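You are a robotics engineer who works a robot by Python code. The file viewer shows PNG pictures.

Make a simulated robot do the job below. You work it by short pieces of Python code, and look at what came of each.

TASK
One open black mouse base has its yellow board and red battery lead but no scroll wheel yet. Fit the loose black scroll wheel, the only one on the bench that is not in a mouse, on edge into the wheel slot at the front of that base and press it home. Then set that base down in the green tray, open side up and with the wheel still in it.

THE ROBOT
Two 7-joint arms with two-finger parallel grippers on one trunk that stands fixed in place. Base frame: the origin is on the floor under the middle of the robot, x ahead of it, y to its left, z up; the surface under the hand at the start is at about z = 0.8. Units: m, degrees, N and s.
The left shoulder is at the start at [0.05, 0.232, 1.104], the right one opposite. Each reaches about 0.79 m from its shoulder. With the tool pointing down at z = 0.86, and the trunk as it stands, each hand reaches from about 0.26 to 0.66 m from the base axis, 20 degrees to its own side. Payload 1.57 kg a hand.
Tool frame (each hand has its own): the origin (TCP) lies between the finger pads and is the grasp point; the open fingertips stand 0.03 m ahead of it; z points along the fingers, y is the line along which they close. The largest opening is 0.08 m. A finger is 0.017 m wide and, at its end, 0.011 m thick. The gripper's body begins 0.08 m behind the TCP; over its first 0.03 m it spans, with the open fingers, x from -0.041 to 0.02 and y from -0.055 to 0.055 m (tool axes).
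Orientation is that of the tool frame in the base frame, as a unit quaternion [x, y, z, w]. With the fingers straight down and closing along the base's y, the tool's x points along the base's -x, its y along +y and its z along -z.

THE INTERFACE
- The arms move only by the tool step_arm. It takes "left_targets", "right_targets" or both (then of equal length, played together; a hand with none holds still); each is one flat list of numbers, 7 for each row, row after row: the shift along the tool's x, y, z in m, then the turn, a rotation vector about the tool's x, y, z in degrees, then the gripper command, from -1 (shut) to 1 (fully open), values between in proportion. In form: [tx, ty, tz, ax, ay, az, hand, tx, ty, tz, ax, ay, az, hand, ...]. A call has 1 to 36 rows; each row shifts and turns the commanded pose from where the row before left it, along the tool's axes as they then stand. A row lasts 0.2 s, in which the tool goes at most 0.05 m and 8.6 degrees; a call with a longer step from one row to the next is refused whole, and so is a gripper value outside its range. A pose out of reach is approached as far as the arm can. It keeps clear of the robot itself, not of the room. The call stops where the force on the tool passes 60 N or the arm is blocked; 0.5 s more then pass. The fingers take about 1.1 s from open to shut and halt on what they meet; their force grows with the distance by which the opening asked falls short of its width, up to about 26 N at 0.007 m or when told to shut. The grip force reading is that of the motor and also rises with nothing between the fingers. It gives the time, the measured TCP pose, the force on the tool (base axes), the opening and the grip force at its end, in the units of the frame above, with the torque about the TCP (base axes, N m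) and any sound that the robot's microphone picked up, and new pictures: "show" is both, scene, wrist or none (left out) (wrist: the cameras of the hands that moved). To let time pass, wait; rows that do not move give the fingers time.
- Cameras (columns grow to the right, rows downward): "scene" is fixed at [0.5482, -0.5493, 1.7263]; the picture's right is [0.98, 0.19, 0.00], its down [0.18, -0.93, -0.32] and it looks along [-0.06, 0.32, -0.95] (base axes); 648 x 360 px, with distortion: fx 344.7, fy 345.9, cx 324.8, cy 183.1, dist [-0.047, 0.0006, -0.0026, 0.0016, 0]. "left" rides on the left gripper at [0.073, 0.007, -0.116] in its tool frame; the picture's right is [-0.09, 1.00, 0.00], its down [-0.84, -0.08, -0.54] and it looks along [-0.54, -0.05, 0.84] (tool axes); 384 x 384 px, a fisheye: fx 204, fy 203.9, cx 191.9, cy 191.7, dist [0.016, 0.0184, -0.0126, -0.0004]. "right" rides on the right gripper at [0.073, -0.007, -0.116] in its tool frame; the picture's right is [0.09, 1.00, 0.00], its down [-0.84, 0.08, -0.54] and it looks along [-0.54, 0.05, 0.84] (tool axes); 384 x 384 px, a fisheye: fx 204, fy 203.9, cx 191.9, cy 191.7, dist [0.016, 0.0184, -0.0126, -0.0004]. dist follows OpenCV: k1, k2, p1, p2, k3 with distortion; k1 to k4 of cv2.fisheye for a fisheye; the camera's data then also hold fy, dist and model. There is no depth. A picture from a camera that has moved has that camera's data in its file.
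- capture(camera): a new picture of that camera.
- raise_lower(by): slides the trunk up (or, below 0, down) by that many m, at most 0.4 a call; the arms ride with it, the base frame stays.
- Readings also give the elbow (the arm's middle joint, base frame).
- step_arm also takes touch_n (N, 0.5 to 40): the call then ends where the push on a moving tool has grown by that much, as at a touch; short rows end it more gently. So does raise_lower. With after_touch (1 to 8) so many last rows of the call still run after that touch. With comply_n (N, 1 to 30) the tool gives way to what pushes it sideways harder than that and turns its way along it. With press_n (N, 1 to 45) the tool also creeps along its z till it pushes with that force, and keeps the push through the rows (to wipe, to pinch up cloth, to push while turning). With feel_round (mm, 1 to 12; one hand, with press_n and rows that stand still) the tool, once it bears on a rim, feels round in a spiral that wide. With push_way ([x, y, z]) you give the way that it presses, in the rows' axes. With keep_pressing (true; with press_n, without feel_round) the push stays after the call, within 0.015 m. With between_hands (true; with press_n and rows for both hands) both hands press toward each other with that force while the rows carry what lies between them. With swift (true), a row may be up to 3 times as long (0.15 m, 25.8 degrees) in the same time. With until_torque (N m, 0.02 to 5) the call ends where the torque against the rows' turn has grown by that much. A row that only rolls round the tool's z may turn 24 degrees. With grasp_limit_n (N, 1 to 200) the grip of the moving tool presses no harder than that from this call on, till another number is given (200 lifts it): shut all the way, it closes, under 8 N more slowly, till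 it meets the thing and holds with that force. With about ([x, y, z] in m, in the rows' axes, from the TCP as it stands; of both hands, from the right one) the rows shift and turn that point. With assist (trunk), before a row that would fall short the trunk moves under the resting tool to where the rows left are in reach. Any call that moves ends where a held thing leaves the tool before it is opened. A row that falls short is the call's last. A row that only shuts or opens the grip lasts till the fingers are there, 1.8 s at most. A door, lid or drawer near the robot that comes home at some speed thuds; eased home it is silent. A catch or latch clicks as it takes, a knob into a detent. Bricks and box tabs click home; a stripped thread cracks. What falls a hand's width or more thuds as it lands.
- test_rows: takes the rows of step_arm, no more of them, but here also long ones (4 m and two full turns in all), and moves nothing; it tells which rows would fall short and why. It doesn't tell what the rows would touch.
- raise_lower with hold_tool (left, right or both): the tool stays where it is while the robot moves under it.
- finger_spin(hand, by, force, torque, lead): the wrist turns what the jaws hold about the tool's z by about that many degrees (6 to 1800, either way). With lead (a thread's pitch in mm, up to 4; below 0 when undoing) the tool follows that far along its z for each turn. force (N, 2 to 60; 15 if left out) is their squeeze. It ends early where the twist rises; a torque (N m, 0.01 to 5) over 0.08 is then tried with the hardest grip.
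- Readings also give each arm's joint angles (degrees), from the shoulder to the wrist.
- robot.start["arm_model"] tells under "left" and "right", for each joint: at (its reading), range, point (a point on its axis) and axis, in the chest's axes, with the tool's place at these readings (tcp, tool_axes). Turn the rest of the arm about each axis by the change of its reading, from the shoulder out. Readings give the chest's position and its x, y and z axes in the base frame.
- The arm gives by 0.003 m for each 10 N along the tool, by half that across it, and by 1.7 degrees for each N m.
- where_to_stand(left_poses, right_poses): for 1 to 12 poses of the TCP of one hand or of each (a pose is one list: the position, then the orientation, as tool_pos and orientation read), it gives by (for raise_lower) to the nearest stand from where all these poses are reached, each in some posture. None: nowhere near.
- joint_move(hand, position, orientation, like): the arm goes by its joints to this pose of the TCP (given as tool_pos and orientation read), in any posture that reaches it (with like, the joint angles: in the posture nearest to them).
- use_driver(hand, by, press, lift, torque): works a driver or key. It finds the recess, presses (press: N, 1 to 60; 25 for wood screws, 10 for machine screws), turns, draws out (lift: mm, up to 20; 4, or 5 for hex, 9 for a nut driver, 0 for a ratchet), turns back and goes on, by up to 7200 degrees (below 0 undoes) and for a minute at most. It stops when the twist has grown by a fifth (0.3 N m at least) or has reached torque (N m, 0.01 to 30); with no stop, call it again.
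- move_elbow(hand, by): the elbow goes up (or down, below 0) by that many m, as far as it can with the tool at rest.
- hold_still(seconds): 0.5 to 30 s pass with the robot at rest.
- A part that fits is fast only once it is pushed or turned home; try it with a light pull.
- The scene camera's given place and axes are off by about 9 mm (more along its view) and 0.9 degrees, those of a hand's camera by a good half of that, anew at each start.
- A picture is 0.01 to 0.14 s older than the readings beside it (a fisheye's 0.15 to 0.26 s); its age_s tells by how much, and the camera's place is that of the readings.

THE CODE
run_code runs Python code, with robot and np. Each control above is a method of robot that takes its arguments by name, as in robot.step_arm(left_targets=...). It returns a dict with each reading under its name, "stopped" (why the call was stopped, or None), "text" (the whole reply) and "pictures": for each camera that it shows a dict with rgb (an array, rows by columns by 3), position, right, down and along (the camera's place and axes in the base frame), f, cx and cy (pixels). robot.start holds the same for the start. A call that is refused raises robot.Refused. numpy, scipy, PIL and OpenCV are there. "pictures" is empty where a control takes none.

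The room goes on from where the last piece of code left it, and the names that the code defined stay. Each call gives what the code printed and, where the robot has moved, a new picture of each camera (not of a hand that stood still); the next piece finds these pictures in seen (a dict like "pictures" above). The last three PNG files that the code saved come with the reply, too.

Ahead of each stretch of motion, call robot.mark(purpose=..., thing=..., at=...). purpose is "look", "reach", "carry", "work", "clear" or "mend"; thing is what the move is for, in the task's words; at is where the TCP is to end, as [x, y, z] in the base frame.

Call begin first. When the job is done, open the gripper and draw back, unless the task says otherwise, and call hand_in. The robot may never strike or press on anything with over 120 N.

Request:
begin()

```text
The code runs in /workdir/runs/start0.
clock: 0.0
left_tool_pos: [0.412, -0.0099, 1.0848]
left_orientation: [-0.001, 1.0, 0.0, 0.0]
left_contact_force: [-1.2, -0.1, -0.2]
left_wrist_torque: [-0.03, -0.02, 0.01]
left_opening: 0.08
left_finger_force: 0.1
left_joint angles: [111.6, 7.4, -81.3, 78.4, 109.4, -104.8, 75.3]
left_elbow: [0.3226, 0.2503, 1.2141]
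right_tool_pos: [0.3432, -0.3608, 1.0276]
right_orientation: [0.0, 1.0, 0.0, -0.001]
right_contact_force: [0.1, -0.9, -0.1]
right_wrist_torque: [0.0, 0.01, -0.02]
right_opening: 0.0801
right_finger_force: 0.1
right_joint angles: [-7.3, 118.4, 18.0, 114.7, -60.6, 86.4, -149.9]
right_elbow: [0.0888, -0.4886, 1.2467]
trunk travel left (down, up): [-0.272, 0.17]
chest position: [0.0004, 0.0002, 1.1031]
chest axes: [[1.0, 0.0, 0.0], [0.0, 1.0, 0.0], [0.0, 0.0, 1.0]]
at 0 s; pictures: scene, right, left
```

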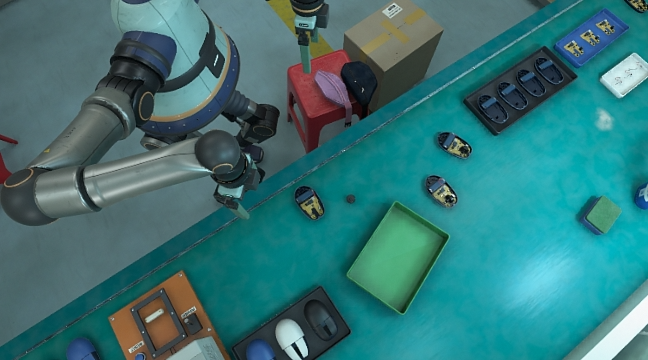

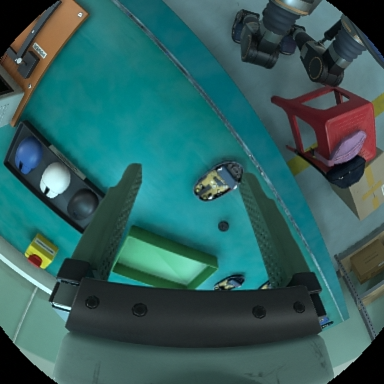

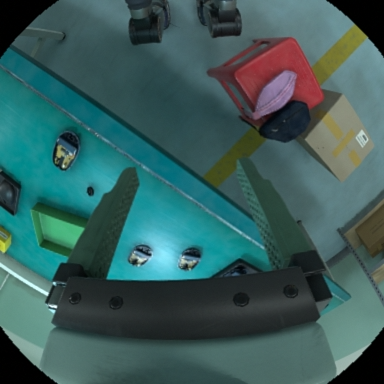

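```python
from PIL import Image
import cv2
print(robot.start.keys())
P=robot.start['pictures']
for k,v in P.items():
    print(k,{a:(b if a!='rgb' else b.shape) for a,b in v.items()})
def crop(p,x0,y0,x1,y1,s,name):
    im=Image.fromarray(p['rgb']).crop((x0,y0,x1,y1)).resize(((x1-x0)*s,(y1-y0)*s),Image.BICUBIC); im.save(name)
crop(P['scene'],280,120,490,320,5,'a.png')
crop(P['right'],170,140,290,300,6,'b.png')
crop(P['left'],30,110,220,280,5,'c.png')
print(robot.start['arm_model'])
```

```text
dict_keys(['stopped', 'text', 'clock', 'left_tool_pos', 'left_orientation', 'left_contact_force', 'left_wrist_torque', 'left_opening', 'left_finger_force', 'left_joint angles', 'left_elbow', 'right_tool_pos', 'right_orientation', 'right_contact_force', 'right_wrist_torque', 'right_opening', 'right_finger_force', 'right_joint angles', 'right_elbow', 'trunk travel left (down, up)', 'chest position', 'chest axes', 'pictures', 'arm_model'])
scene {'position': array([ 0.5482, -0.5493,  1.7263]), 'right': array([0.982 , 0.1891, 0.    ]), 'down': array([ 0.179 , -0.9295, -0.3225]), 'along': array([-0.061 ,  0.3167, -0.9466]), 'f': 344.7, 'cx': 324.8, 'cy': 183.1, 'fy': 345.9, 'dist': array([-0.047 ,  0.0006, -0.0026,  0.0016,  0.    ]), 'model': 'radial', 'age_s': 0.041, 'rgb': (360, 648, 3)}
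right {'position': array([ 0.27  , -0.3679,  1.1424]), 'right': array([-0.091 ,  0.9958,  0.0012]), 'down': array([0.8362, 0.0757, 0.5432]), 'along': array([ 0.5409,  0.0504, -0.8396]), 'f': 204.0, 'cx': 191.9, 'cy': 191.7, 'fy': 203.9, 'dist': array([ 0.016 ,  0.0184, -0.0126, -0.0004]), 'model': 'fisheye', 'age_s': 0.185, 'rgb': (384, 384, 3)}
left {'position': array([ 0.3389, -0.0034,  1.2   ]), 'right': array([9.110e-02, 9.958e-01, 1.000e-04]), 'down': array([ 0.8373, -0.0767,  0.5413]), 'along': array([ 0.539 , -0.0493, -0.8408]), 'f': 204.0, 'cx': 191.9, 'cy': 191.7, 'fy': 203.9, 'dist': array([ 0.016 ,  0.0184, -0.0126, -0.0004]), 'model': 'fisheye', 'age_s': 0.195, 'rgb': (384, 384, 3)}
{'left': {'at': [111.64, 7.35, -81.34, 78.35, 109.37, -104.84, 75.3], 'range': [[-66.0, 170.0], [-23.0, 147.0], [-147.0, 147.0], [2.0, 144.0], [-164.0, 164.0], [-115.0, 115.0], [-172.0, 172.0]], 'point': [[0.05, 0.1677, 0.0], [0.05, 0.2321, 0.0], [0.1315, 0.2434, 0.0323], [0.3227, 0.2502, 0.1114], [0.3631, 0.1714, 0.1412], [0.4109, -0.0097, 0.1909], [0.4109, -0.0097, 0.1359]], 'axis': [[0.0, -1.0, 0.0], [-0.3687, 0.0, 0.9295], [-0.9219, -0.1279, -0.3657], [0.3824, -0.1493, -0.9119], [-0.2469, 0.9345, -0.2565], [-0.9668, -0.2555, 0.0001], [0.0, 0.0004, 1.0]], 'slides': [False, False, False, False, False, False, False], 'tcp': [0.4109, -0.0098, -0.0191], 'tool_axes': [[-1.0, -0.0017, 0.0], [-0.0017, 1.0, -0.0004], [0.0, -0.0004, -1.0]]}, 'right': {'at': [-7.28, 118.39, 17.96, 114.67, -60.55, 86.44, -149.92], 'range': [[-66.0, 170.0], [-23.0, 147.0], [-147.0, 147.0], [2.0, 144.0], [-164.0, 164.0], [-115.0, 115.0], [-172.0, 172.0]], 'point': [[0.05, -0.1677, 0.0], [0.05, -0.2321, 0.0], [0.0553, -0.3098, 0.0417], [0.0873, -0.4882, 0.1419], [0.1753, -0.4574, 0.1461], [0.3427, -0.3604, 0.1341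], [0.3427, -0.3604, 0.0791]], 'axis': [[0.0, -1.0, 0.0], [-0.9919, 0.0, 0.1267], [0.0602, -0.8797, 0.4717], [-0.1998, 0.4524, 0.8692], [0.8636, 0.5004, -0.0619], [-0.5013, 0.8653, 0.0], [0.0001, 0.0001, -1.0]], 'slides': [False, False, False, False, False, False, False], 'tcp': [0.3427, -0.3604, -0.0759], 'tool_axes': [[-1.0, -0.0001, -0.0001], [-0.0001, 1.0, 0.0001], [0.0001, 0.0001, -1.0]]}}
at 0 s; pictures: a.png, b.png, c.png
```

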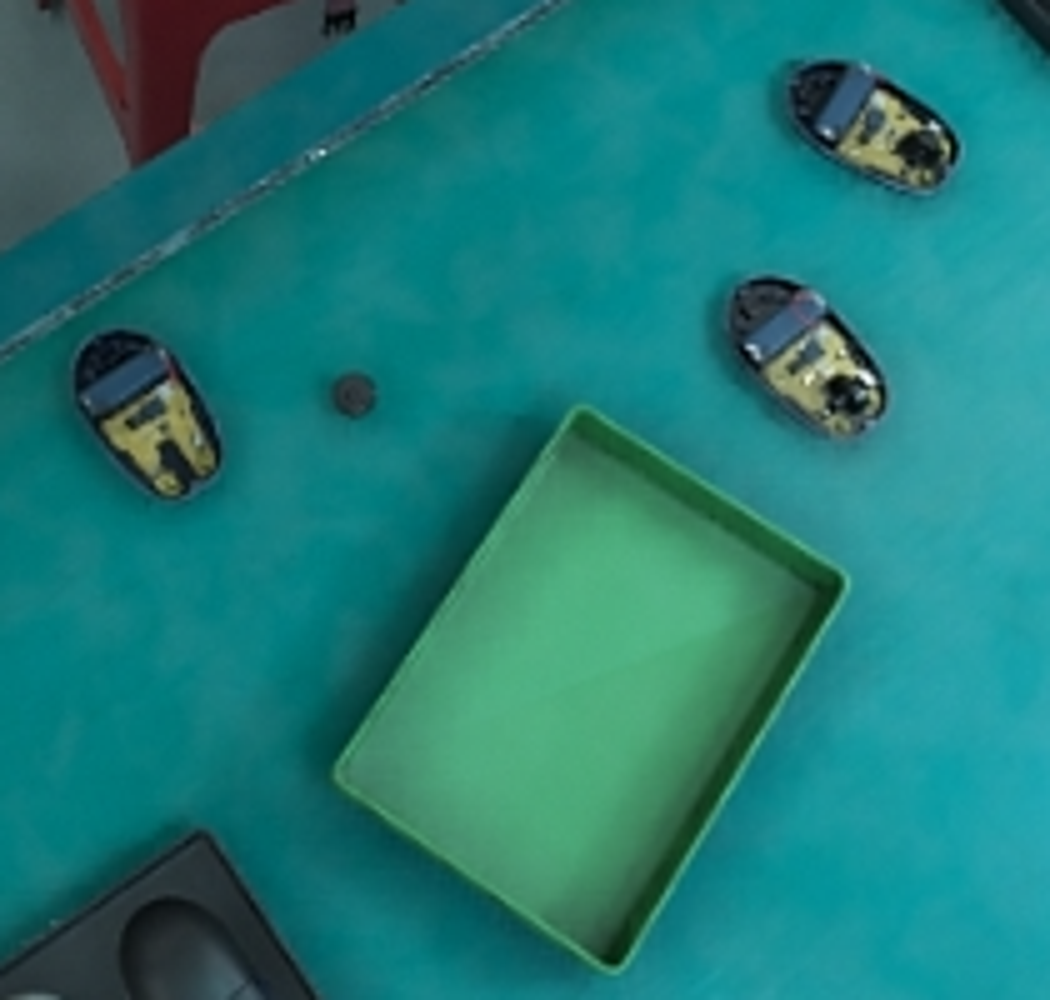

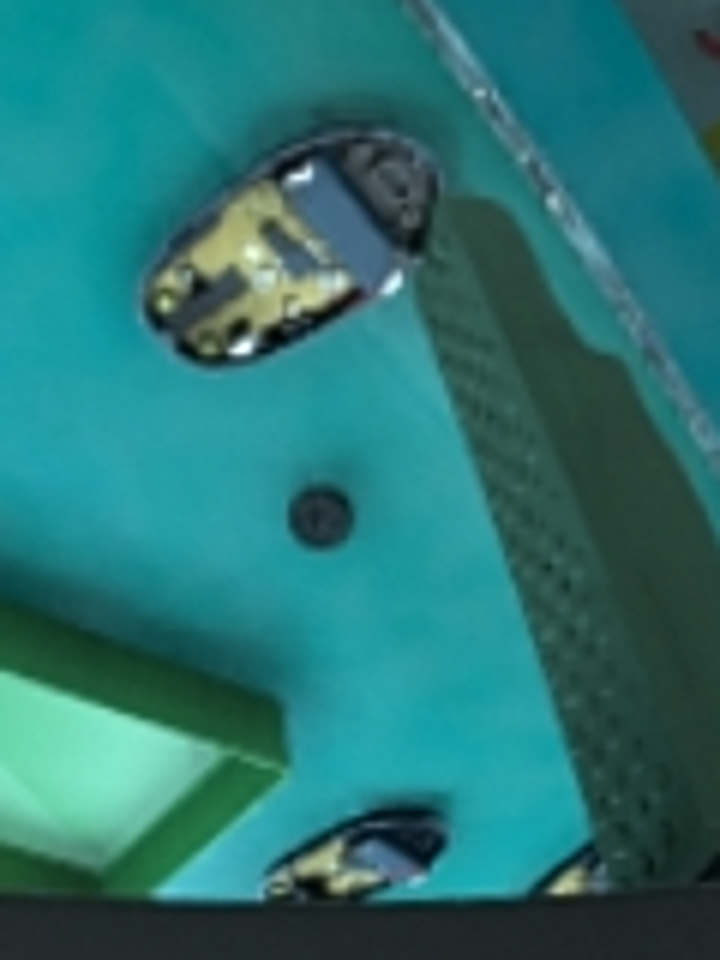

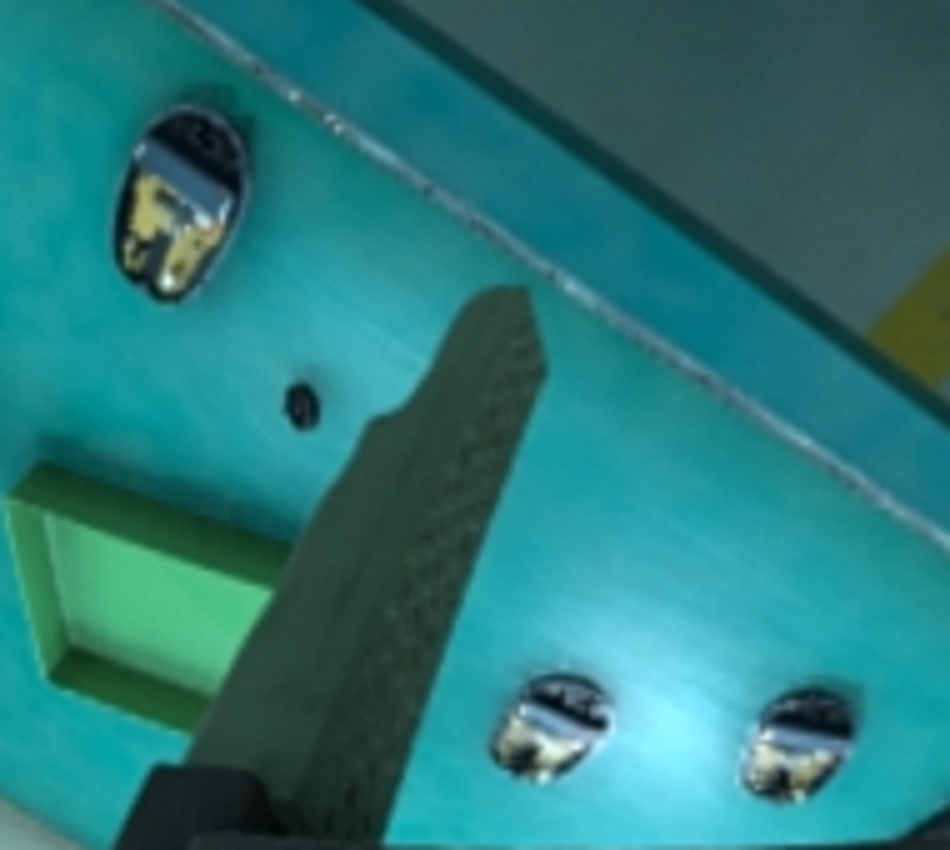

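```python
from scipy.spatial.transform import Rotation as Rot
def K(p): return np.array([[p['f'],0,p['cx']],[0,p['fy'],p['cy']],[0,0,1.]])
def Rc(p):
    M=np.array([p['right'],p['down'],p['along']]).T
    u,s,vt=np.linalg.svd(M); return u@vt
def ray(p,u,v):
    pt=np.array([[[u,v]]],float)
    if p['model']=='fisheye': n=cv2.fisheye.undistortPoints(pt,K(p),np.array(p['dist'],float))[0,0]
    else: n=cv2.undistortPoints(pt,K(p),np.array(p['dist'],float))[0,0]
    d=Rc(p)@np.array([n[0],n[1],1]); return np.array(p['position']),d/np.linalg.norm(d)
def onz(p,u,v,z):
    o,d=ray(p,u,v); return o+d*(z-o[2])/d[2]
def proj(p,X):
    X=np.atleast_2d(X).astype(float); c=(X-p['position'])@Rc(p)
    if p['model']=='fisheye':
        r=np.hypot(c[:,0],c[:,1]); th=np.arctan2(r,c[:,2]); k=p['dist']
        td=th*(1+k[0]*th**2+k[1]*th**4+k[2]*th**6+k[3]*th**8); s=td/np.maximum(r,1e-12)
        return np.c_[p['f']*c[:,0]*s+p['cx'],p['fy']*c[:,1]*s+p['cy']]
    return cv2.projectPoints(c.reshape(-1,1,3),np.zeros(3),np.zeros(3),K(p),np.array(p['dist'],float))[0][:,0]
def tri(rs):
    A=np.zeros((3,3));b=np.zeros(3)
    for o,d in rs:
        M=np.eye(3)-np.outer(d,d);A+=M;b+=M@o
    X=np.linalg.solve(A,b)
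    return X,[round(float(np.linalg.norm(np.cross(X-o,d))),4) for o,d in rs]
np.set_printoptions(precision=4,suppress=True)
def avg(cam,n=8):
    ps=[robot.capture(camera=cam)['pictures'][cam] for i in range(n)]
    p=dict(ps[-1]); p['rgb']=np.mean([q['rgb'].astype(float) for q in ps],0).round().astype(np.uint8); return p
S0=avg('scene');R0=avg('right');L0=avg('left')
sw=(280+353/5-.5,120+394/5-.5); rw=(170+321/6-.5,140+517/6-.5); lw=(30+302/5-.5,110+406/5-.5)
print(tri([ray(S0,*sw),ray(R0,*rw),ray(L0,*lw)]), tri([ray(R0,*rw),ray(L0,*lw)]))
for p,w in((S0,sw),(R0,rw),(L0,lw)): print(onz(p,*w,0.805))
def ortho(p,c,z,half,res=0.00025,ang=0,gain=1.):
    n=int(2*half/res); a=(np.arange(n)-n/2+.5)*res
    U,V=np.meshgrid(a,a); t=np.radians(ang)
    ex=np.array([np.cos(t),np.sin(t)]);ey=np.array([np.sin(t),-np.cos(t)])
    X=np.c_[c[0]+U.ravel()*ex[0]+V.ravel()*ey[0],c[1]+U.ravel()*ex[1]+V.ravel()*ey[1],np.full(n*n,z)]
    uv=proj(p,X).astype(np.float32).reshape(n,n,2)
    return cv2.remap(p['rgb'],uv[...,0],uv[...,1],cv2.INTER_CUBIC)
def gam(im,g=0.6): return (255*(im/255.)**g).astype(np.uint8)
Image.fromarray(gam(np.hstack([ortho(p,(0.5,-0.3),0.81,0.12,0.0004) for p in (S0,R0,L0)]),.7)).save('a.png')
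Image.fromarray(gam(np.array(Image.fromarray(S0['rgb']).crop((415,120,485,220)).resize((700,1000),Image.LANCZOS)))).save('b.png')
Image.fromarray(gam(np.array(Image.fromarray(R0['rgb']).crop((185,150,255,240)).resize((840,1080),Image.LANCZOS)))).save('c.png')
for c in [(280+580/5,120+407/5),(280+849/5,120+580/5),(280+615/5,120+973/5),(280+333/5,120+776/5)]: print(onz(S0,*c,0.84))
```

```text
(array([ 0.5642, -0.2735,  0.8126]), [0.0021, 0.0015, 0.0026]) (array([ 0.561 , -0.2727,  0.8156]), [0.001, 0.001])
[ 0.5664 -0.2715  0.805 ]
[ 0.5717 -0.2697  0.805 ]
[ 0.566  -0.2795  0.805 ]
[ 0.6877 -0.2675  0.84  ]
[ 0.8373 -0.3339  0.84  ]
[ 0.7409 -0.5474  0.84  ]
[ 0.5904 -0.4808  0.84  ]
at 0 s; pictures: a.png, b.png, c.png
```

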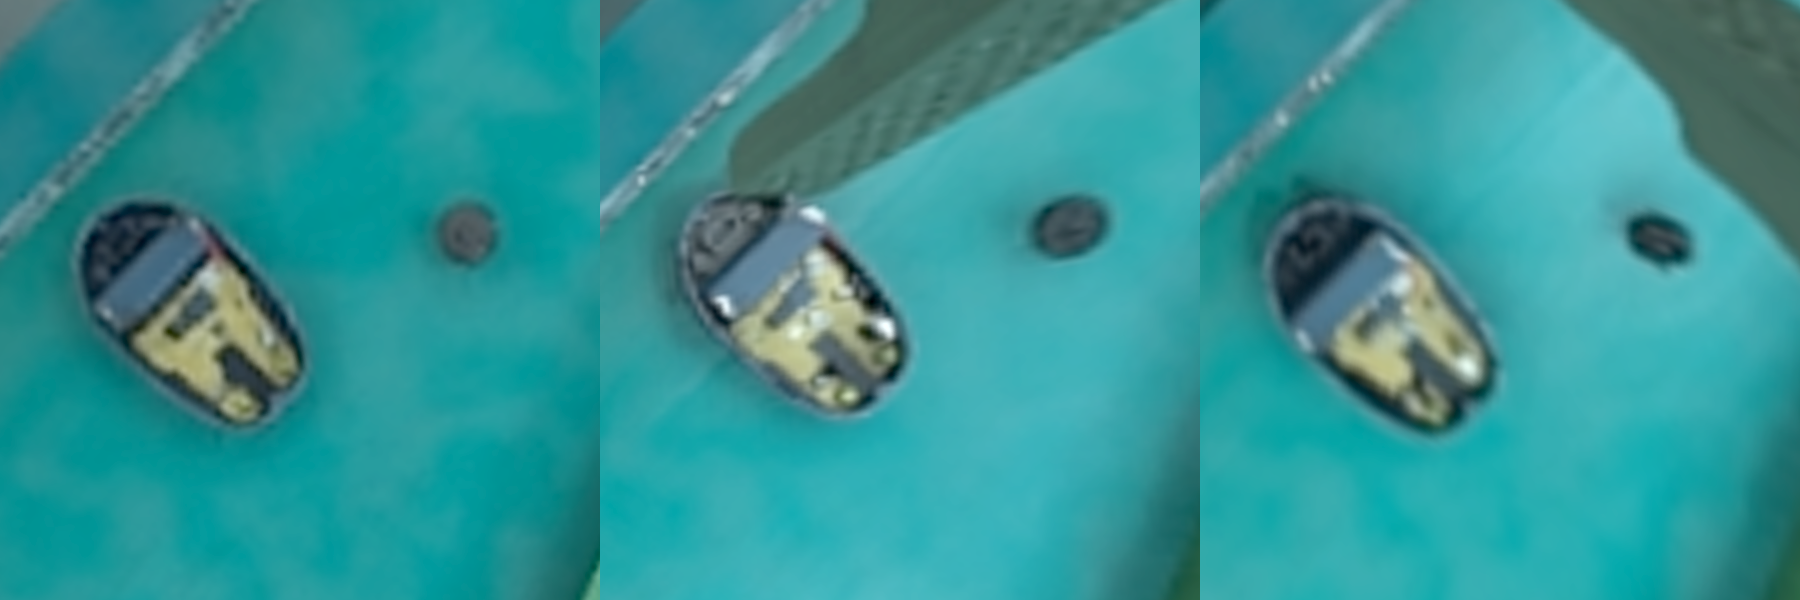

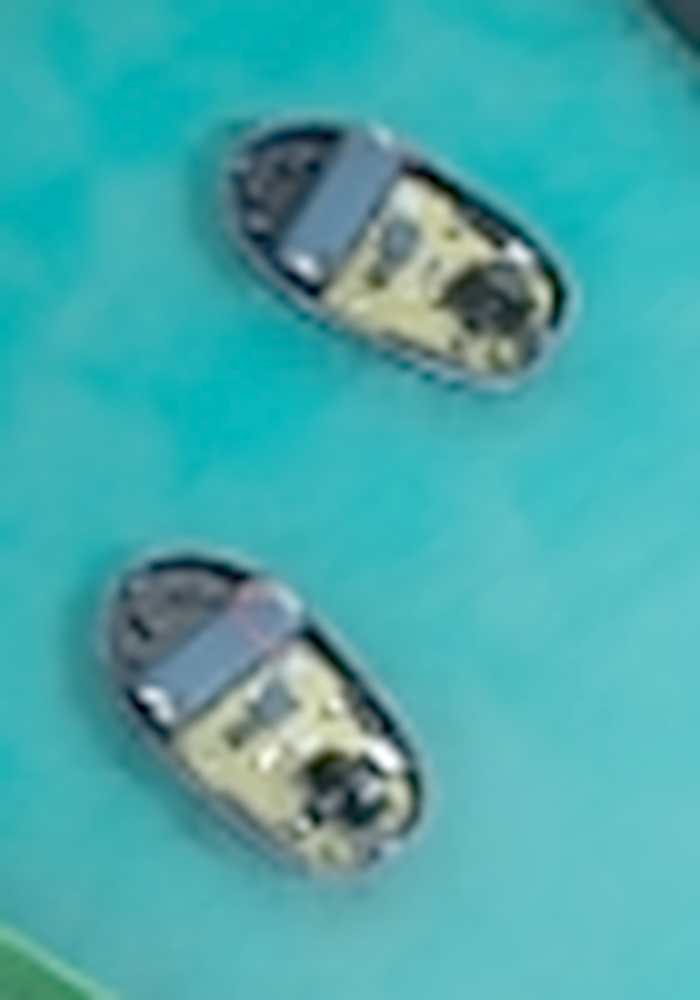

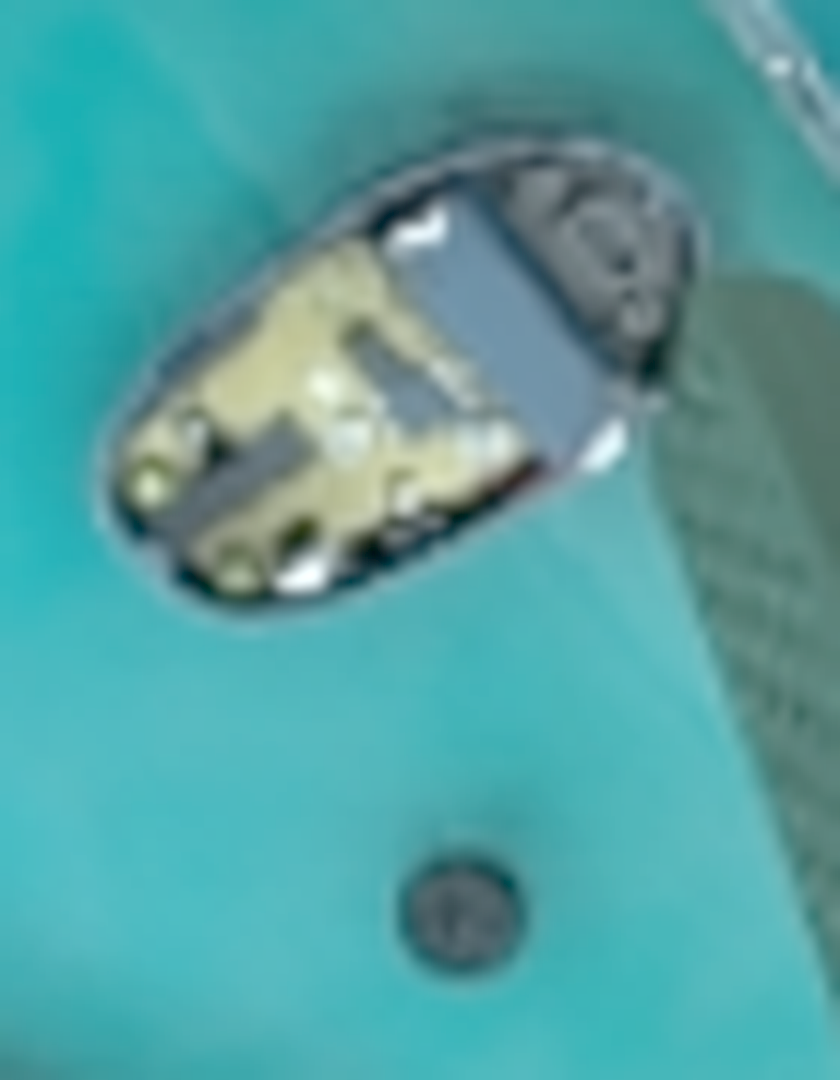

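```python
def zoom(p,u,v,h,out=600,g=0.6,interp=cv2.INTER_CUBIC):
    a=(np.arange(out)+.5)/out*2*h-h
    U,V=np.meshgrid(u+a,v+a)
    return gam(cv2.remap(p['rgb'],U.astype(np.float32),V.astype(np.float32),interp),g)
def save(im,n): Image.fromarray(im).save(n)
save(np.hstack([zoom(S0,*sw,9),zoom(R0,*rw,10),zoom(L0,*lw,9)]),'a.png')
save(np.hstack([zoom(L0,140,255,18),zoom(L0,190,258,18),zoom(L0,66,150,24)]),'b.png')
save(np.hstack([zoom(S0,309,202,22),zoom(S0,441,190,22),zoom(R0,229,282,22)]),'c.png')
```

```text
at 0 s; pictures: a.png, b.png, c.png
```

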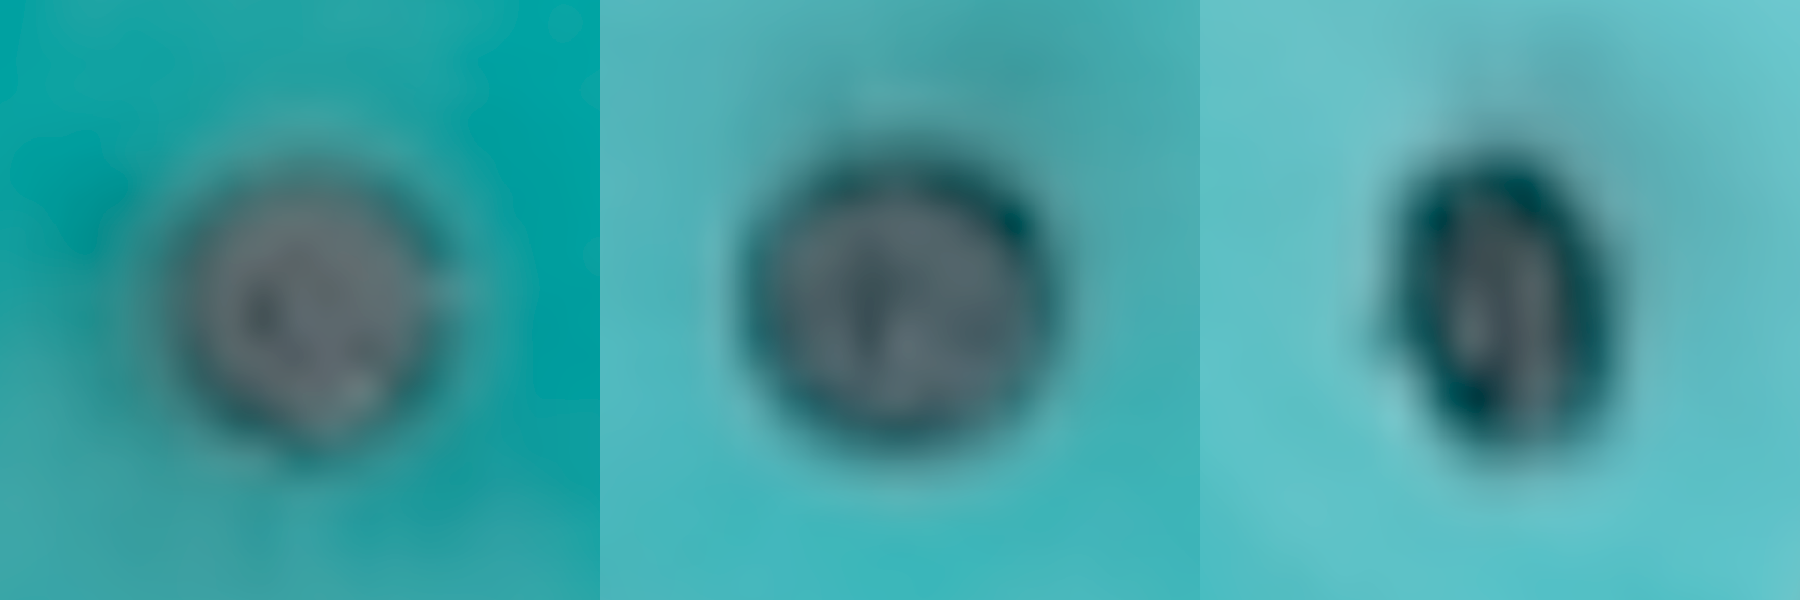

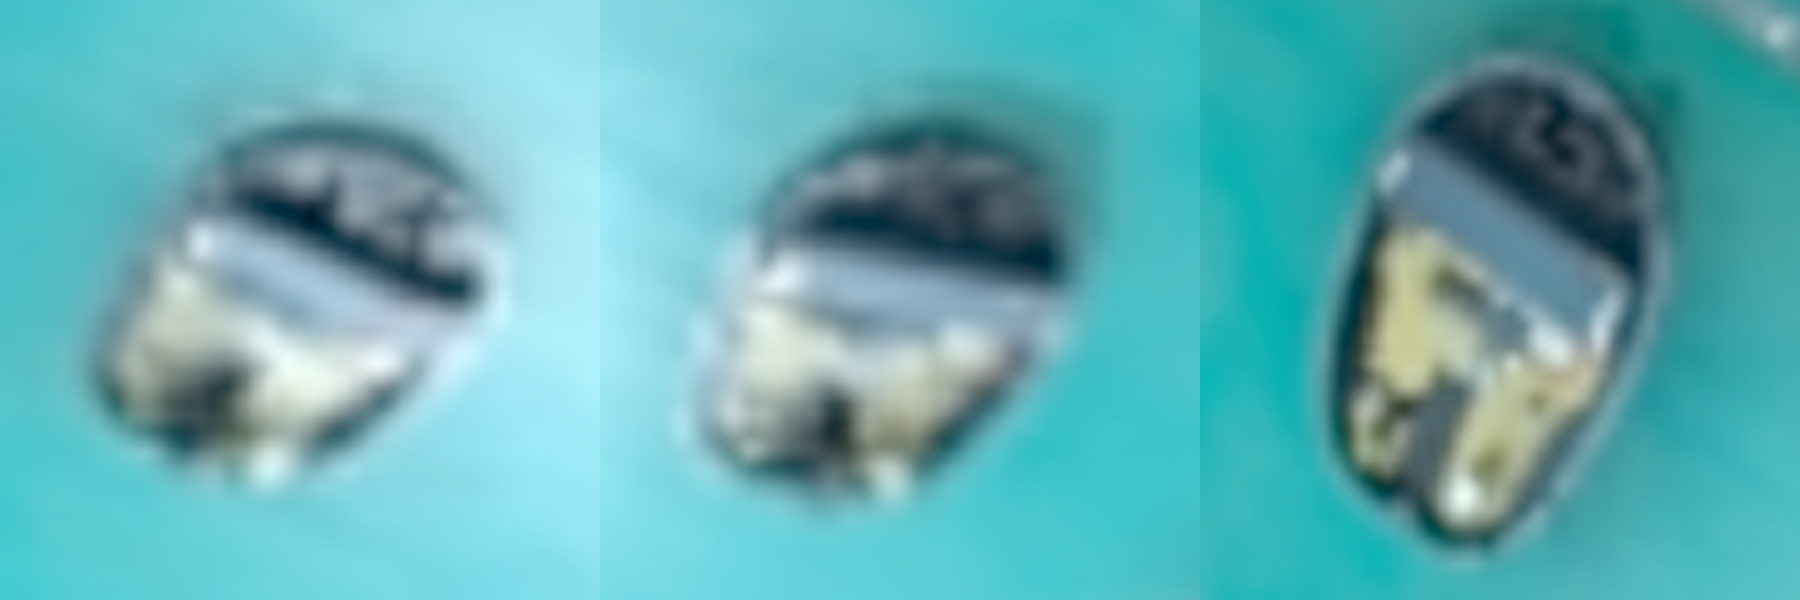

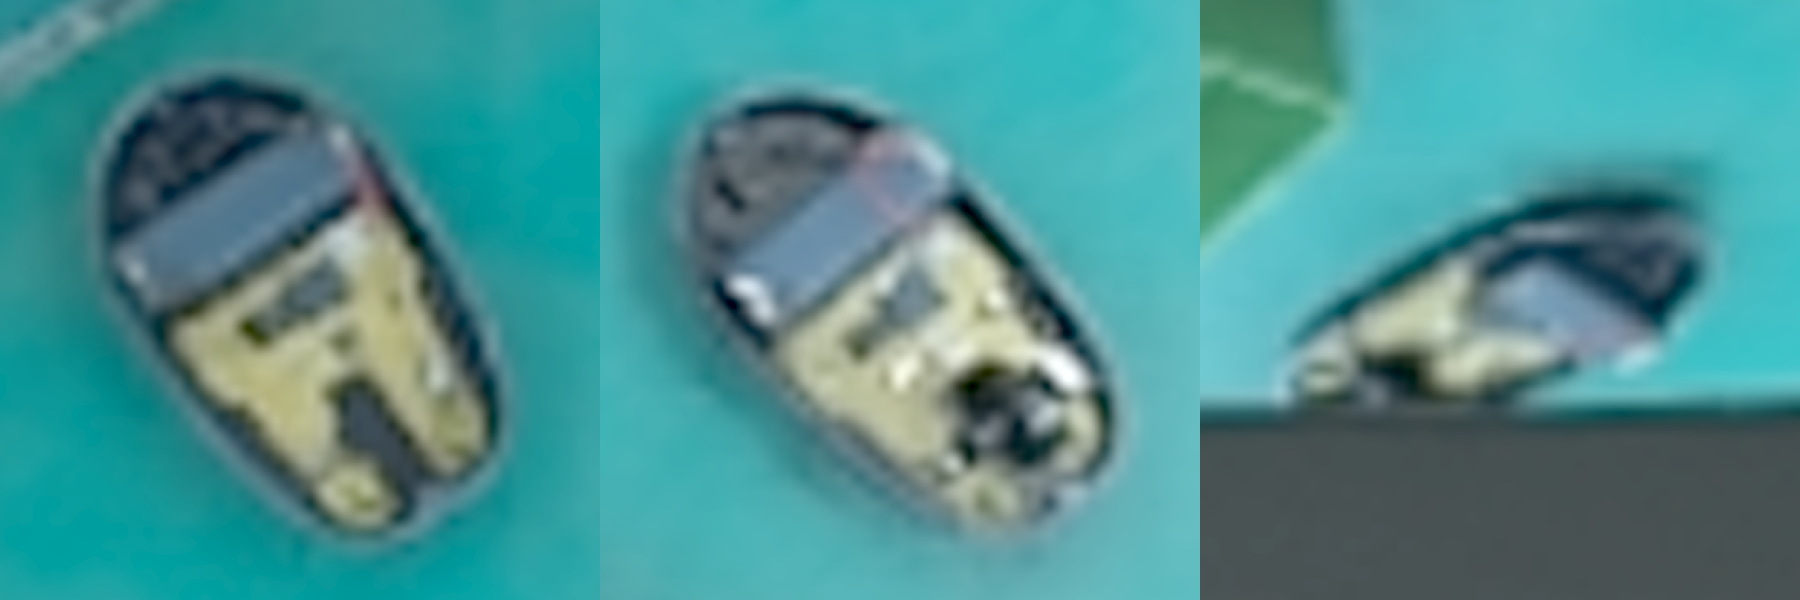

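```python
from scipy.optimize import least_squares, minimize
from scipy.ndimage import gaussian_filter, map_coordinates
from scipy.spatial import ConvexHull
def nvec(tilt,az):
    t,a=np.radians([tilt,az]); return np.array([np.sin(t)*np.cos(a),np.sin(t)*np.sin(a),np.cos(t)])
def circ(c,n,r,N=48):
    a=np.cross(n,[0.01,0.02,1.]);a/=np.linalg.norm(a);b=np.cross(n,a);t=np.linspace(0,2*np.pi,N,endpoint=False)
    return c+r*(np.outer(np.cos(t),a)+np.outer(np.sin(t),b))
def edge_pts(p,u,v,rmax,N=36):
    g=p['rgb'].astype(float)@[0.2,0.6,0.2]; out=[]
    for t in np.linspace(0,2*np.pi,N,endpoint=False):
        r=np.linspace(0,rmax,200); s=map_coordinates(g,[v+r*np.sin(t),u+r*np.cos(t)],order=3)
        d=np.gradient(s); i=np.argmax(d); out.append([u+r[i]*np.cos(t),v+r[i]*np.sin(t)])
    return np.array(out)
def hull_d(uv,pts):
    h=ConvexHull(uv); return (pts@h.equations[:,:2].T+h.equations[:,2]).max(1)
E=[edge_pts(p,*w,8) for p,w in((S0,sw),(R0,rw),(L0,lw))]
c0=np.array([0.564,-0.273,0.812])
def res(x):
    n=nvec(x[0],x[1]);X=np.vstack([circ(c0+n*x[3]/2000,n,x[2]/1000),circ(c0-n*x[3]/2000,n,x[2]/1000)])
    return np.concatenate([hull_d(proj(p,X)+x[4+2*i:6+2*i],E[i]) for i,p in enumerate((S0,R0,L0))])
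for az in(-110,-60,-150):
    r=least_squares(res,[35,az,12,6,0,0,0,0,0,0],diff_step=None,loss='soft_l1',f_scale=.3);print(r.x,r.cost)
def Rtool(yaw,tilt=0,roll=0):
    # tilt>0: body leans to the camera side (+x tool)
    return Rot.from_euler('z',yaw,degrees=True)*Rot.from_quat([0,1,0,0])*Rot.from_euler('y',-tilt,degrees=True)*Rot.from_euler('x',roll,degrees=True)
print(Rtool(0,30).as_matrix())
AM=robot.start['arm_model']
def fk(hand,q,chest=np.array([0.0004,0.0002,1.1031])):
    m=AM[hand];R=np.eye(3);t=np.zeros(3);pts=[]
    for i in range(7):
        a=np.array(m['axis'][i]);p=np.array(m['point'][i]);pts.append(R@p+t+chest)
        Ri=Rot.from_rotvec(a/np.linalg.norm(a)*np.radians(q[i]-m['at'][i])).as_matrix()
        t=t+R@(p-Ri@p);R=R@Ri
    return R@np.array(m['tcp'])+t+chest,R@np.array(m['tool_axes']).T,np.array(pts)
def rows_for(p0,R0_,way,g0=1,step=0.03,astep=7.5):
    rows=[];p=np.array(p0,float);R=R0_;g=g0
    for w in way:
        p1,R1,g1=np.array(w[0],float),w[1],w[2]
        rv=(R.inv()*R1).as_rotvec()
        n=w[3] if len(w)>3 else max(1,int(np.ceil(max(np.linalg.norm(p1-p)/step,np.degrees(np.linalg.norm(rv))/astep))))
        for k in range(n):
            Rk=R*Rot.from_rotvec(rv*k/n)
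            rows+=list(Rk.inv().apply((p1-p)/n))+list(np.degrees(rv/n))+[g+(g1-g)*(k+1)/n]
        p,R,g=p1,R1,g1
    return [float(x) for x in rows]
st=robot.start
p0=np.array(st['right_tool_pos']);Rr=Rot.from_quat(st['right_orientation'])
for yaw,tilt in((-110,25),(-110,0),(-110,10),(-110,45),(70,-25),(70,-45)):
    R1=Rtool(yaw,tilt);pt=c0-R1.apply([0,0,0.025])
    print(yaw,tilt,robot.test_rows(right_targets=rows_for(p0,Rr,[(pt,R1,1)]))['text'])
```

```text
[  24.8045 -136.7509   12.4763   -0.1215    1.0887    0.5712    0.4247
    0.713    -0.7308   -0.4134] 2.589060339193841
[  24.7791 -136.7632   12.4772   -0.1144    1.0881    0.572     0.4248
    0.7132   -0.7307   -0.4133] 2.589069040525023
[  24.7912 -136.7602   12.4771    0.116     1.0882    0.5719    0.4248
    0.7131   -0.7308   -0.4133] 2.589059918441838
[[-0.866  0.     0.5  ]
 [ 0.     1.     0.   ]
 [-0.5    0.    -0.866]]
-110 25 right hand would fall short: row 11, 12, 13, 14, 15 (row 11: joint 1, 2 at its end (1 is at the shoulder); short by 0.01 m and 3.0 degrees; another posture of the arm reaches the last pose; with assist the robot looks for a place from which the rows are in reach)
-110 0 right hand would fall short: row 13, 14, 15 (row 13: joint 1, 2 at its end (1 is at the shoulder); short by 0.004 m and 1.0 degrees; another posture of the arm reaches the last pose; with assist the robot looks for a place from which the rows are in reach)
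-110 10 right hand would fall short: row 12, 13, 14, 15 (row 12: joint 1, 2 at its end (1 is at the shoulder); short by 0.003 m and 1.0 degrees; another posture of the arm reaches the last pose; with assist the robot looks for a place from which the rows are in reach)
-110 45 right hand would fall short: row 10, 11, 12, 13, 14, 15, 16 (row 10: joint 1, 2 at its end (1 is at the shoulder); short by 0.006 m and 2.0 degrees; the last pose is in reach with the trunk moved by -0.1 m; with assist the robot looks for a place from which the rows are in reach)
70 -25 right hand would fall short: row 6, 7, 8, 9, 10, 11 (row 6: joint 1, 7 at its end (1 is at the shoulder); short by 0.025 m and 6.0 degrees; another posture of the arm reaches the last pose; with assist the robot looks for a place from which the rows are in reach)
70 -45 right hand would fall short: row 6, 7, 8, 9, 10, 11 (row 6: joint 1, 7 at its end (1 is at the shoulder); short by 0.023 m and 6.0 degrees; no clear posture reaches the last pose from here; it does with the tool turned by [-7.0, -20.0, 21.0] degrees about the base axes; with assist the robot looks for a place from which the rows are in reach)
at 0 s; pictures: scene
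```

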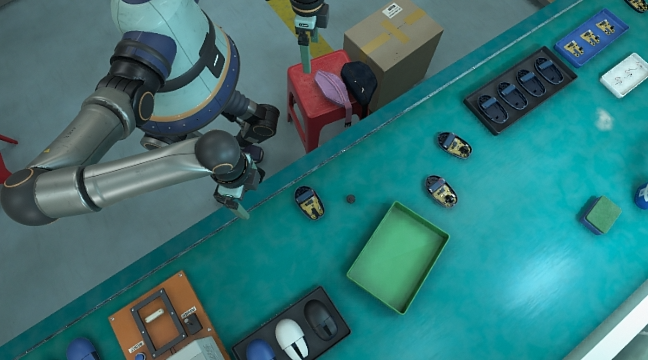

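```python
def ik(hand,p,R,q0,chest=np.array([0.0004,0.0002,1.1031]),w=1e-5,margin=2):
    rg=np.array(AM[hand]['range']);Rm=R.as_matrix();q0=np.array(q0,float)
    def f(q):
        t,M,_=fk(hand,q,chest); return np.r_[t-p,0.2*Rot.from_matrix(Rm.T@M).as_rotvec(),w*(q-q0)]
    r=least_squares(f,np.clip(q0,rg[:,0]+margin+.1,rg[:,1]-margin-.1),bounds=(rg[:,0]+margin,rg[:,1]-margin),max_nfev=80)
    return r.x,np.linalg.norm(r.fun[:6])
rng=np.random.default_rng(0);rg=np.array(AM['right']['range'])
def sols(p,R,n=25):
    out=[]
    for i in range(n):
        q,e=ik('right',p,R,rng.uniform(rg[:,0],rg[:,1]))
        if e<0.002: out.append((q,fk('right',q)[2][3]))
    out.sort(key=lambda a:a[0][0]); return out
for name,c,yaw,tilt in(('look',np.array([0.52,-0.3,0.89]),-135,0),('grasp',c0,-130,15),('ins',np.array([0.478,-0.333,0.815]),-142,-40)):
    R1=Rtool(yaw,tilt);pt=c-R1.apply([0,0,0.025]);print(name)
    for q,e in sols(pt,R1): print(q.round(0),e.round(3))
for t in(5,7):
    r=least_squares(lambda y:res(np.r_[y[:3],t,y[3:]]),[35,-130,12,0,0,0,0,0,0],loss='soft_l1',f_scale=.3);print(t,r.x,r.cost)
```

```text
look
[-64. 140.  51.  78. 114. -74. 162.] [ 0.266 -0.411  1.195]
[  67.   39.  -46.   78. -116.  113.  -18.] [ 0.275 -0.405  1.022]
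[ 96.  46. -96.  78. -85.  90. -14.] [ 0.266 -0.432  1.125]
[118. -21. 133.  78.  55.  68. -85.] [ 0.304 -0.14   1.222]
[118. -21. 133.  78.  55.  68. -85.] [ 0.304 -0.14   1.222]
[ 118.  -21.  133.   78. -125.  -68.   95.] [ 0.304 -0.14   1.222]
[ 118.  -21.  133.   78. -125.  -68.   95.] [ 0.304 -0.14   1.222]
[ 124.   34. -145.   78.  -53.   66.  -22.] [ 0.268 -0.387  1.228]
[124. -15. 145.  78.  43.  61. -79.] [ 0.299 -0.168  1.249]
[124. -15. 145.  78.  43.  61. -79.] [ 0.299 -0.168  1.249]
[ 124.   34. -145.   78.  -53.   66.  -22.] [ 0.268 -0.387  1.228]
grasp
[  66.    9.  -29.   41.   20. -113.  138.] [ 0.324 -0.271  0.999]
[  67.   11.  -35.   41. -153.  112.  -40.] [ 0.324 -0.279  1.004]
[ 67. -13.  37.  41. 127. 106. -66.] [ 0.324 -0.177  1.006]
[  70.   15.  -47.   41.   40. -110.  144.] [ 0.326 -0.292  1.016]
[  80.   19.  -80.   41. -109.  100.  -29.] [ 0.331 -0.311  1.057]
[ 85.  20. -95.  41.  85. -95. 152.] [ 0.333 -0.312  1.077]
[ 86.  20. -97.  41. -94.  95. -28.] [ 0.333 -0.312  1.079]
[ 86. -21.  99.  41.  70.  86. -69.] [ 0.332 -0.147  1.082]
[  88.   19. -105.   41.   94.  -92.  152.] [ 0.335 -0.31   1.09 ]
[  89.   19. -107.   41.  -85.   91.  -28.] [ 0.335 -0.309  1.093]
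[  90.   19. -109.   41.   98.  -91.  152.] [ 0.335 -0.308  1.096]
[  92.   18. -117.   41.  105.  -88.  151.] [ 0.337 -0.304  1.106]
[100. -13. 145.  41.  27.  74. -58.] [ 0.339 -0.179  1.137]
ins
[-43. 119.   4. 106. 162. -11. 110.] [ 0.164 -0.489  1.194]
[-43. 119.   4. 106. 162. -11. 110.] [ 0.164 -0.489  1.194]
[ -43.  125.   -1.  106.   21.   11. -105.] [ 0.181 -0.472  1.214]
[  8.  69. -14. 106. -97.  53. -23.] [ 0.085 -0.506  0.999]
[ 16.  76. -26. 106.  88. -46. 158.] [ 0.09  -0.515  1.029]
[  19.   10.   31.  106.   38. -108.  128.] [ 0.161 -0.294  0.837]
[  24.    3.   37.  106.   29. -113.  120.] [ 0.185 -0.259  0.842]
[  24.    3.   37.  106.   29. -113.  120.] [ 0.185 -0.259  0.842]
[ 38.  81. -54. 106. -87.  39. -22.] [ 0.098 -0.52   1.062]
[ 45.  82. -62. 106. -86.  38. -22.] [ 0.099 -0.521  1.068]
[ 50.  82. -68. 106.  95. -37. 158.] [ 0.101 -0.521  1.071]
[ 54.  82. -71. 106. -85.  36. -23.] [ 0.101 -0.521  1.074]
[  76.  -21.   96.  106.  139.  106. -122.] [ 0.323 -0.145  1.032]
[  80.  -20.  100.  106.  -45. -103.   55.] [ 0.328 -0.147  1.051]
[  85.   82. -106.  106.  -81.   32.  -23.] [ 0.108 -0.521  1.093]
[ 88. -18. 109. 106. -52. -97.  50.] [ 0.335 -0.157  1.088]
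[  88.   82. -109.  106.  100.  -32.  156.] [ 0.109 -0.521  1.095]
[107.  -8. 130. 106. -67. -79.  39.] [ 0.335 -0.207  1.177]
[108.  -7. 131. 106. -67. -78.  38.] [ 0.335 -0.209  1.179]
[ 108.   -7.  132.  106.  112.   77. -142.] [ 0.334 -0.212  1.183]
[ 119.   78. -145.  106.  -73.   25.  -27.] [ 0.121 -0.518  1.124]
[ 119.   78. -145.  106.  -73.   25.  -27.] [ 0.121 -0.518  1.124]
5 [  32.2053 -118.9147   11.9779    1.0835    0.5495    0.4257    0.6732
   -0.7165   -0.3893] 3.017510839304137
7 [  37.2523 -114.0345   11.7471    1.0909    0.5562    0.4248    0.6642
   -0.7165   -0.3774] 3.25287485204096
at 0 s; pictures: none, as the robot has not moved
```

```python
pA=np.array([0.505,-0.30,0.89]);RA=Rtool(-125,0)
qA,e=ik('right',pA,RA,[88,48,-88,80,-90,92,-20],w=1e-4);print(qA,e)
q0=np.array(st['right_joint angles'])
for s in np.linspace(0,1,11):
    t,M,pts=fk('right',q0+(qA-q0)*s);print(t,M[:,2],pts[3])
```

```text
[ 88.1995  49.3476 -87.8585  83.2761 -91.2522  90.6325 -21.1061] 2.0685287191091854e-05
[ 0.3433 -0.3601  1.0272] [ 0.0012 -0.0005 -1.    ] [ 0.0878 -0.488   1.245 ]
[ 0.3451 -0.3969  1.0167] [ 0.0443  0.0717 -0.9964] [ 0.0659 -0.5049  1.2141]
[ 0.3476 -0.4214  0.9961] [ 0.0735  0.1472 -0.9864] [ 0.055  -0.5171  1.1788]
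[ 0.3542 -0.4318  0.9691] [ 0.0864  0.2203 -0.9716] [ 0.0559 -0.5244  1.1425]
[ 0.3666 -0.4283  0.94  ] [ 0.0819  0.2832 -0.9556] [ 0.0682 -0.5265  1.1088]
[ 0.3844 -0.4129  0.9132] [ 0.0611  0.3268 -0.9431] [ 0.0906 -0.5235  1.0812]
[ 0.4061 -0.389   0.892 ] [ 0.029   0.3417 -0.9394] [ 0.1209 -0.5156  1.0622]
[ 0.4297 -0.3613  0.8782] [-0.0053  0.3198 -0.9475] [ 0.156  -0.5031  1.0539]
[ 0.4541 -0.3344  0.8727] [-0.0297  0.2557 -0.9663] [ 0.1927 -0.4864  1.0572]
[ 0.4791 -0.3129  0.8762] [-0.0311  0.1478 -0.9885] [ 0.2275 -0.4659  1.072 ]
[ 0.505 -0.3    0.89 ] [-0.0001 -0.     -1.    ] [ 0.2573 -0.4423  1.0973]
at 0 s; pictures: none, as the robot has not moved
```

```python
pA=np.array([0.505,-0.30,0.903])
robot.mark(purpose="reach",thing="loose black scroll wheel",at=pA.tolist())
r=robot.joint_move(hand='right',position=pA.tolist(),orientation=RA.as_quat().tolist(),like=qA.tolist())
print(r['text']);last=r
A=avg('right',12);A['tool']=(np.array(r['right_tool_pos']),Rot.from_quat(r['right_orientation']))
SA=avg('scene',6);LA=avg('left',6)
save(zoom(A,192,192,192,1152,.7),'a.png')
uw=proj(A,c0)[0];um=proj(A,[0.46,-0.31,0.81])[0];print(uw,um)
save(zoom(A,*uw,25,900),'b.png');save(zoom(A,*um,55,1100),'c.png')
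```

```text
clock: 3.6
left_tool_pos: [0.412, -0.0099, 1.0848]
left_orientation: [-0.001, 1.0, 0.0, 0.0]
left_contact_force: [-0.7, 0.1, 0.0]
left_wrist_torque: [-0.03, 0.0, 0.02]
left_opening: 0.08
left_finger_force: 0.0
left_joint angles: [111.5, 7.4, -81.2, 78.4, 109.2, -104.9, 75.3]
left_elbow: [0.3226, 0.2503, 1.2141]
right_tool_pos: [0.507, -0.3001, 0.9031]
right_orientation: [0.887, 0.461, 0.001, 0.0]
right_contact_force: [0.2, -0.8, 1.0]
right_wrist_torque: [-0.01, 0.03, -0.02]
right_opening: 0.0801
right_finger_force: 0.1
right_joint angles: [88.0, 49.2, -85.3, 83.2, -91.8, 92.9, -21.1]
right_elbow: [0.2591, -0.4424, 1.0989]
trunk travel left (down, up): [-0.272, 0.17]
chest position: [0.0003, 0.0002, 1.1034]
chest axes: [[1.0, 0.0, 0.0001], [0.0, 1.0, 0.0001], [-0.0001, -0.0001, 1.0]]
[229.3464  95.3   ] [160.9933 169.4361]
at 4 s; pictures: scene, right, a.png, b.png, c.png
```

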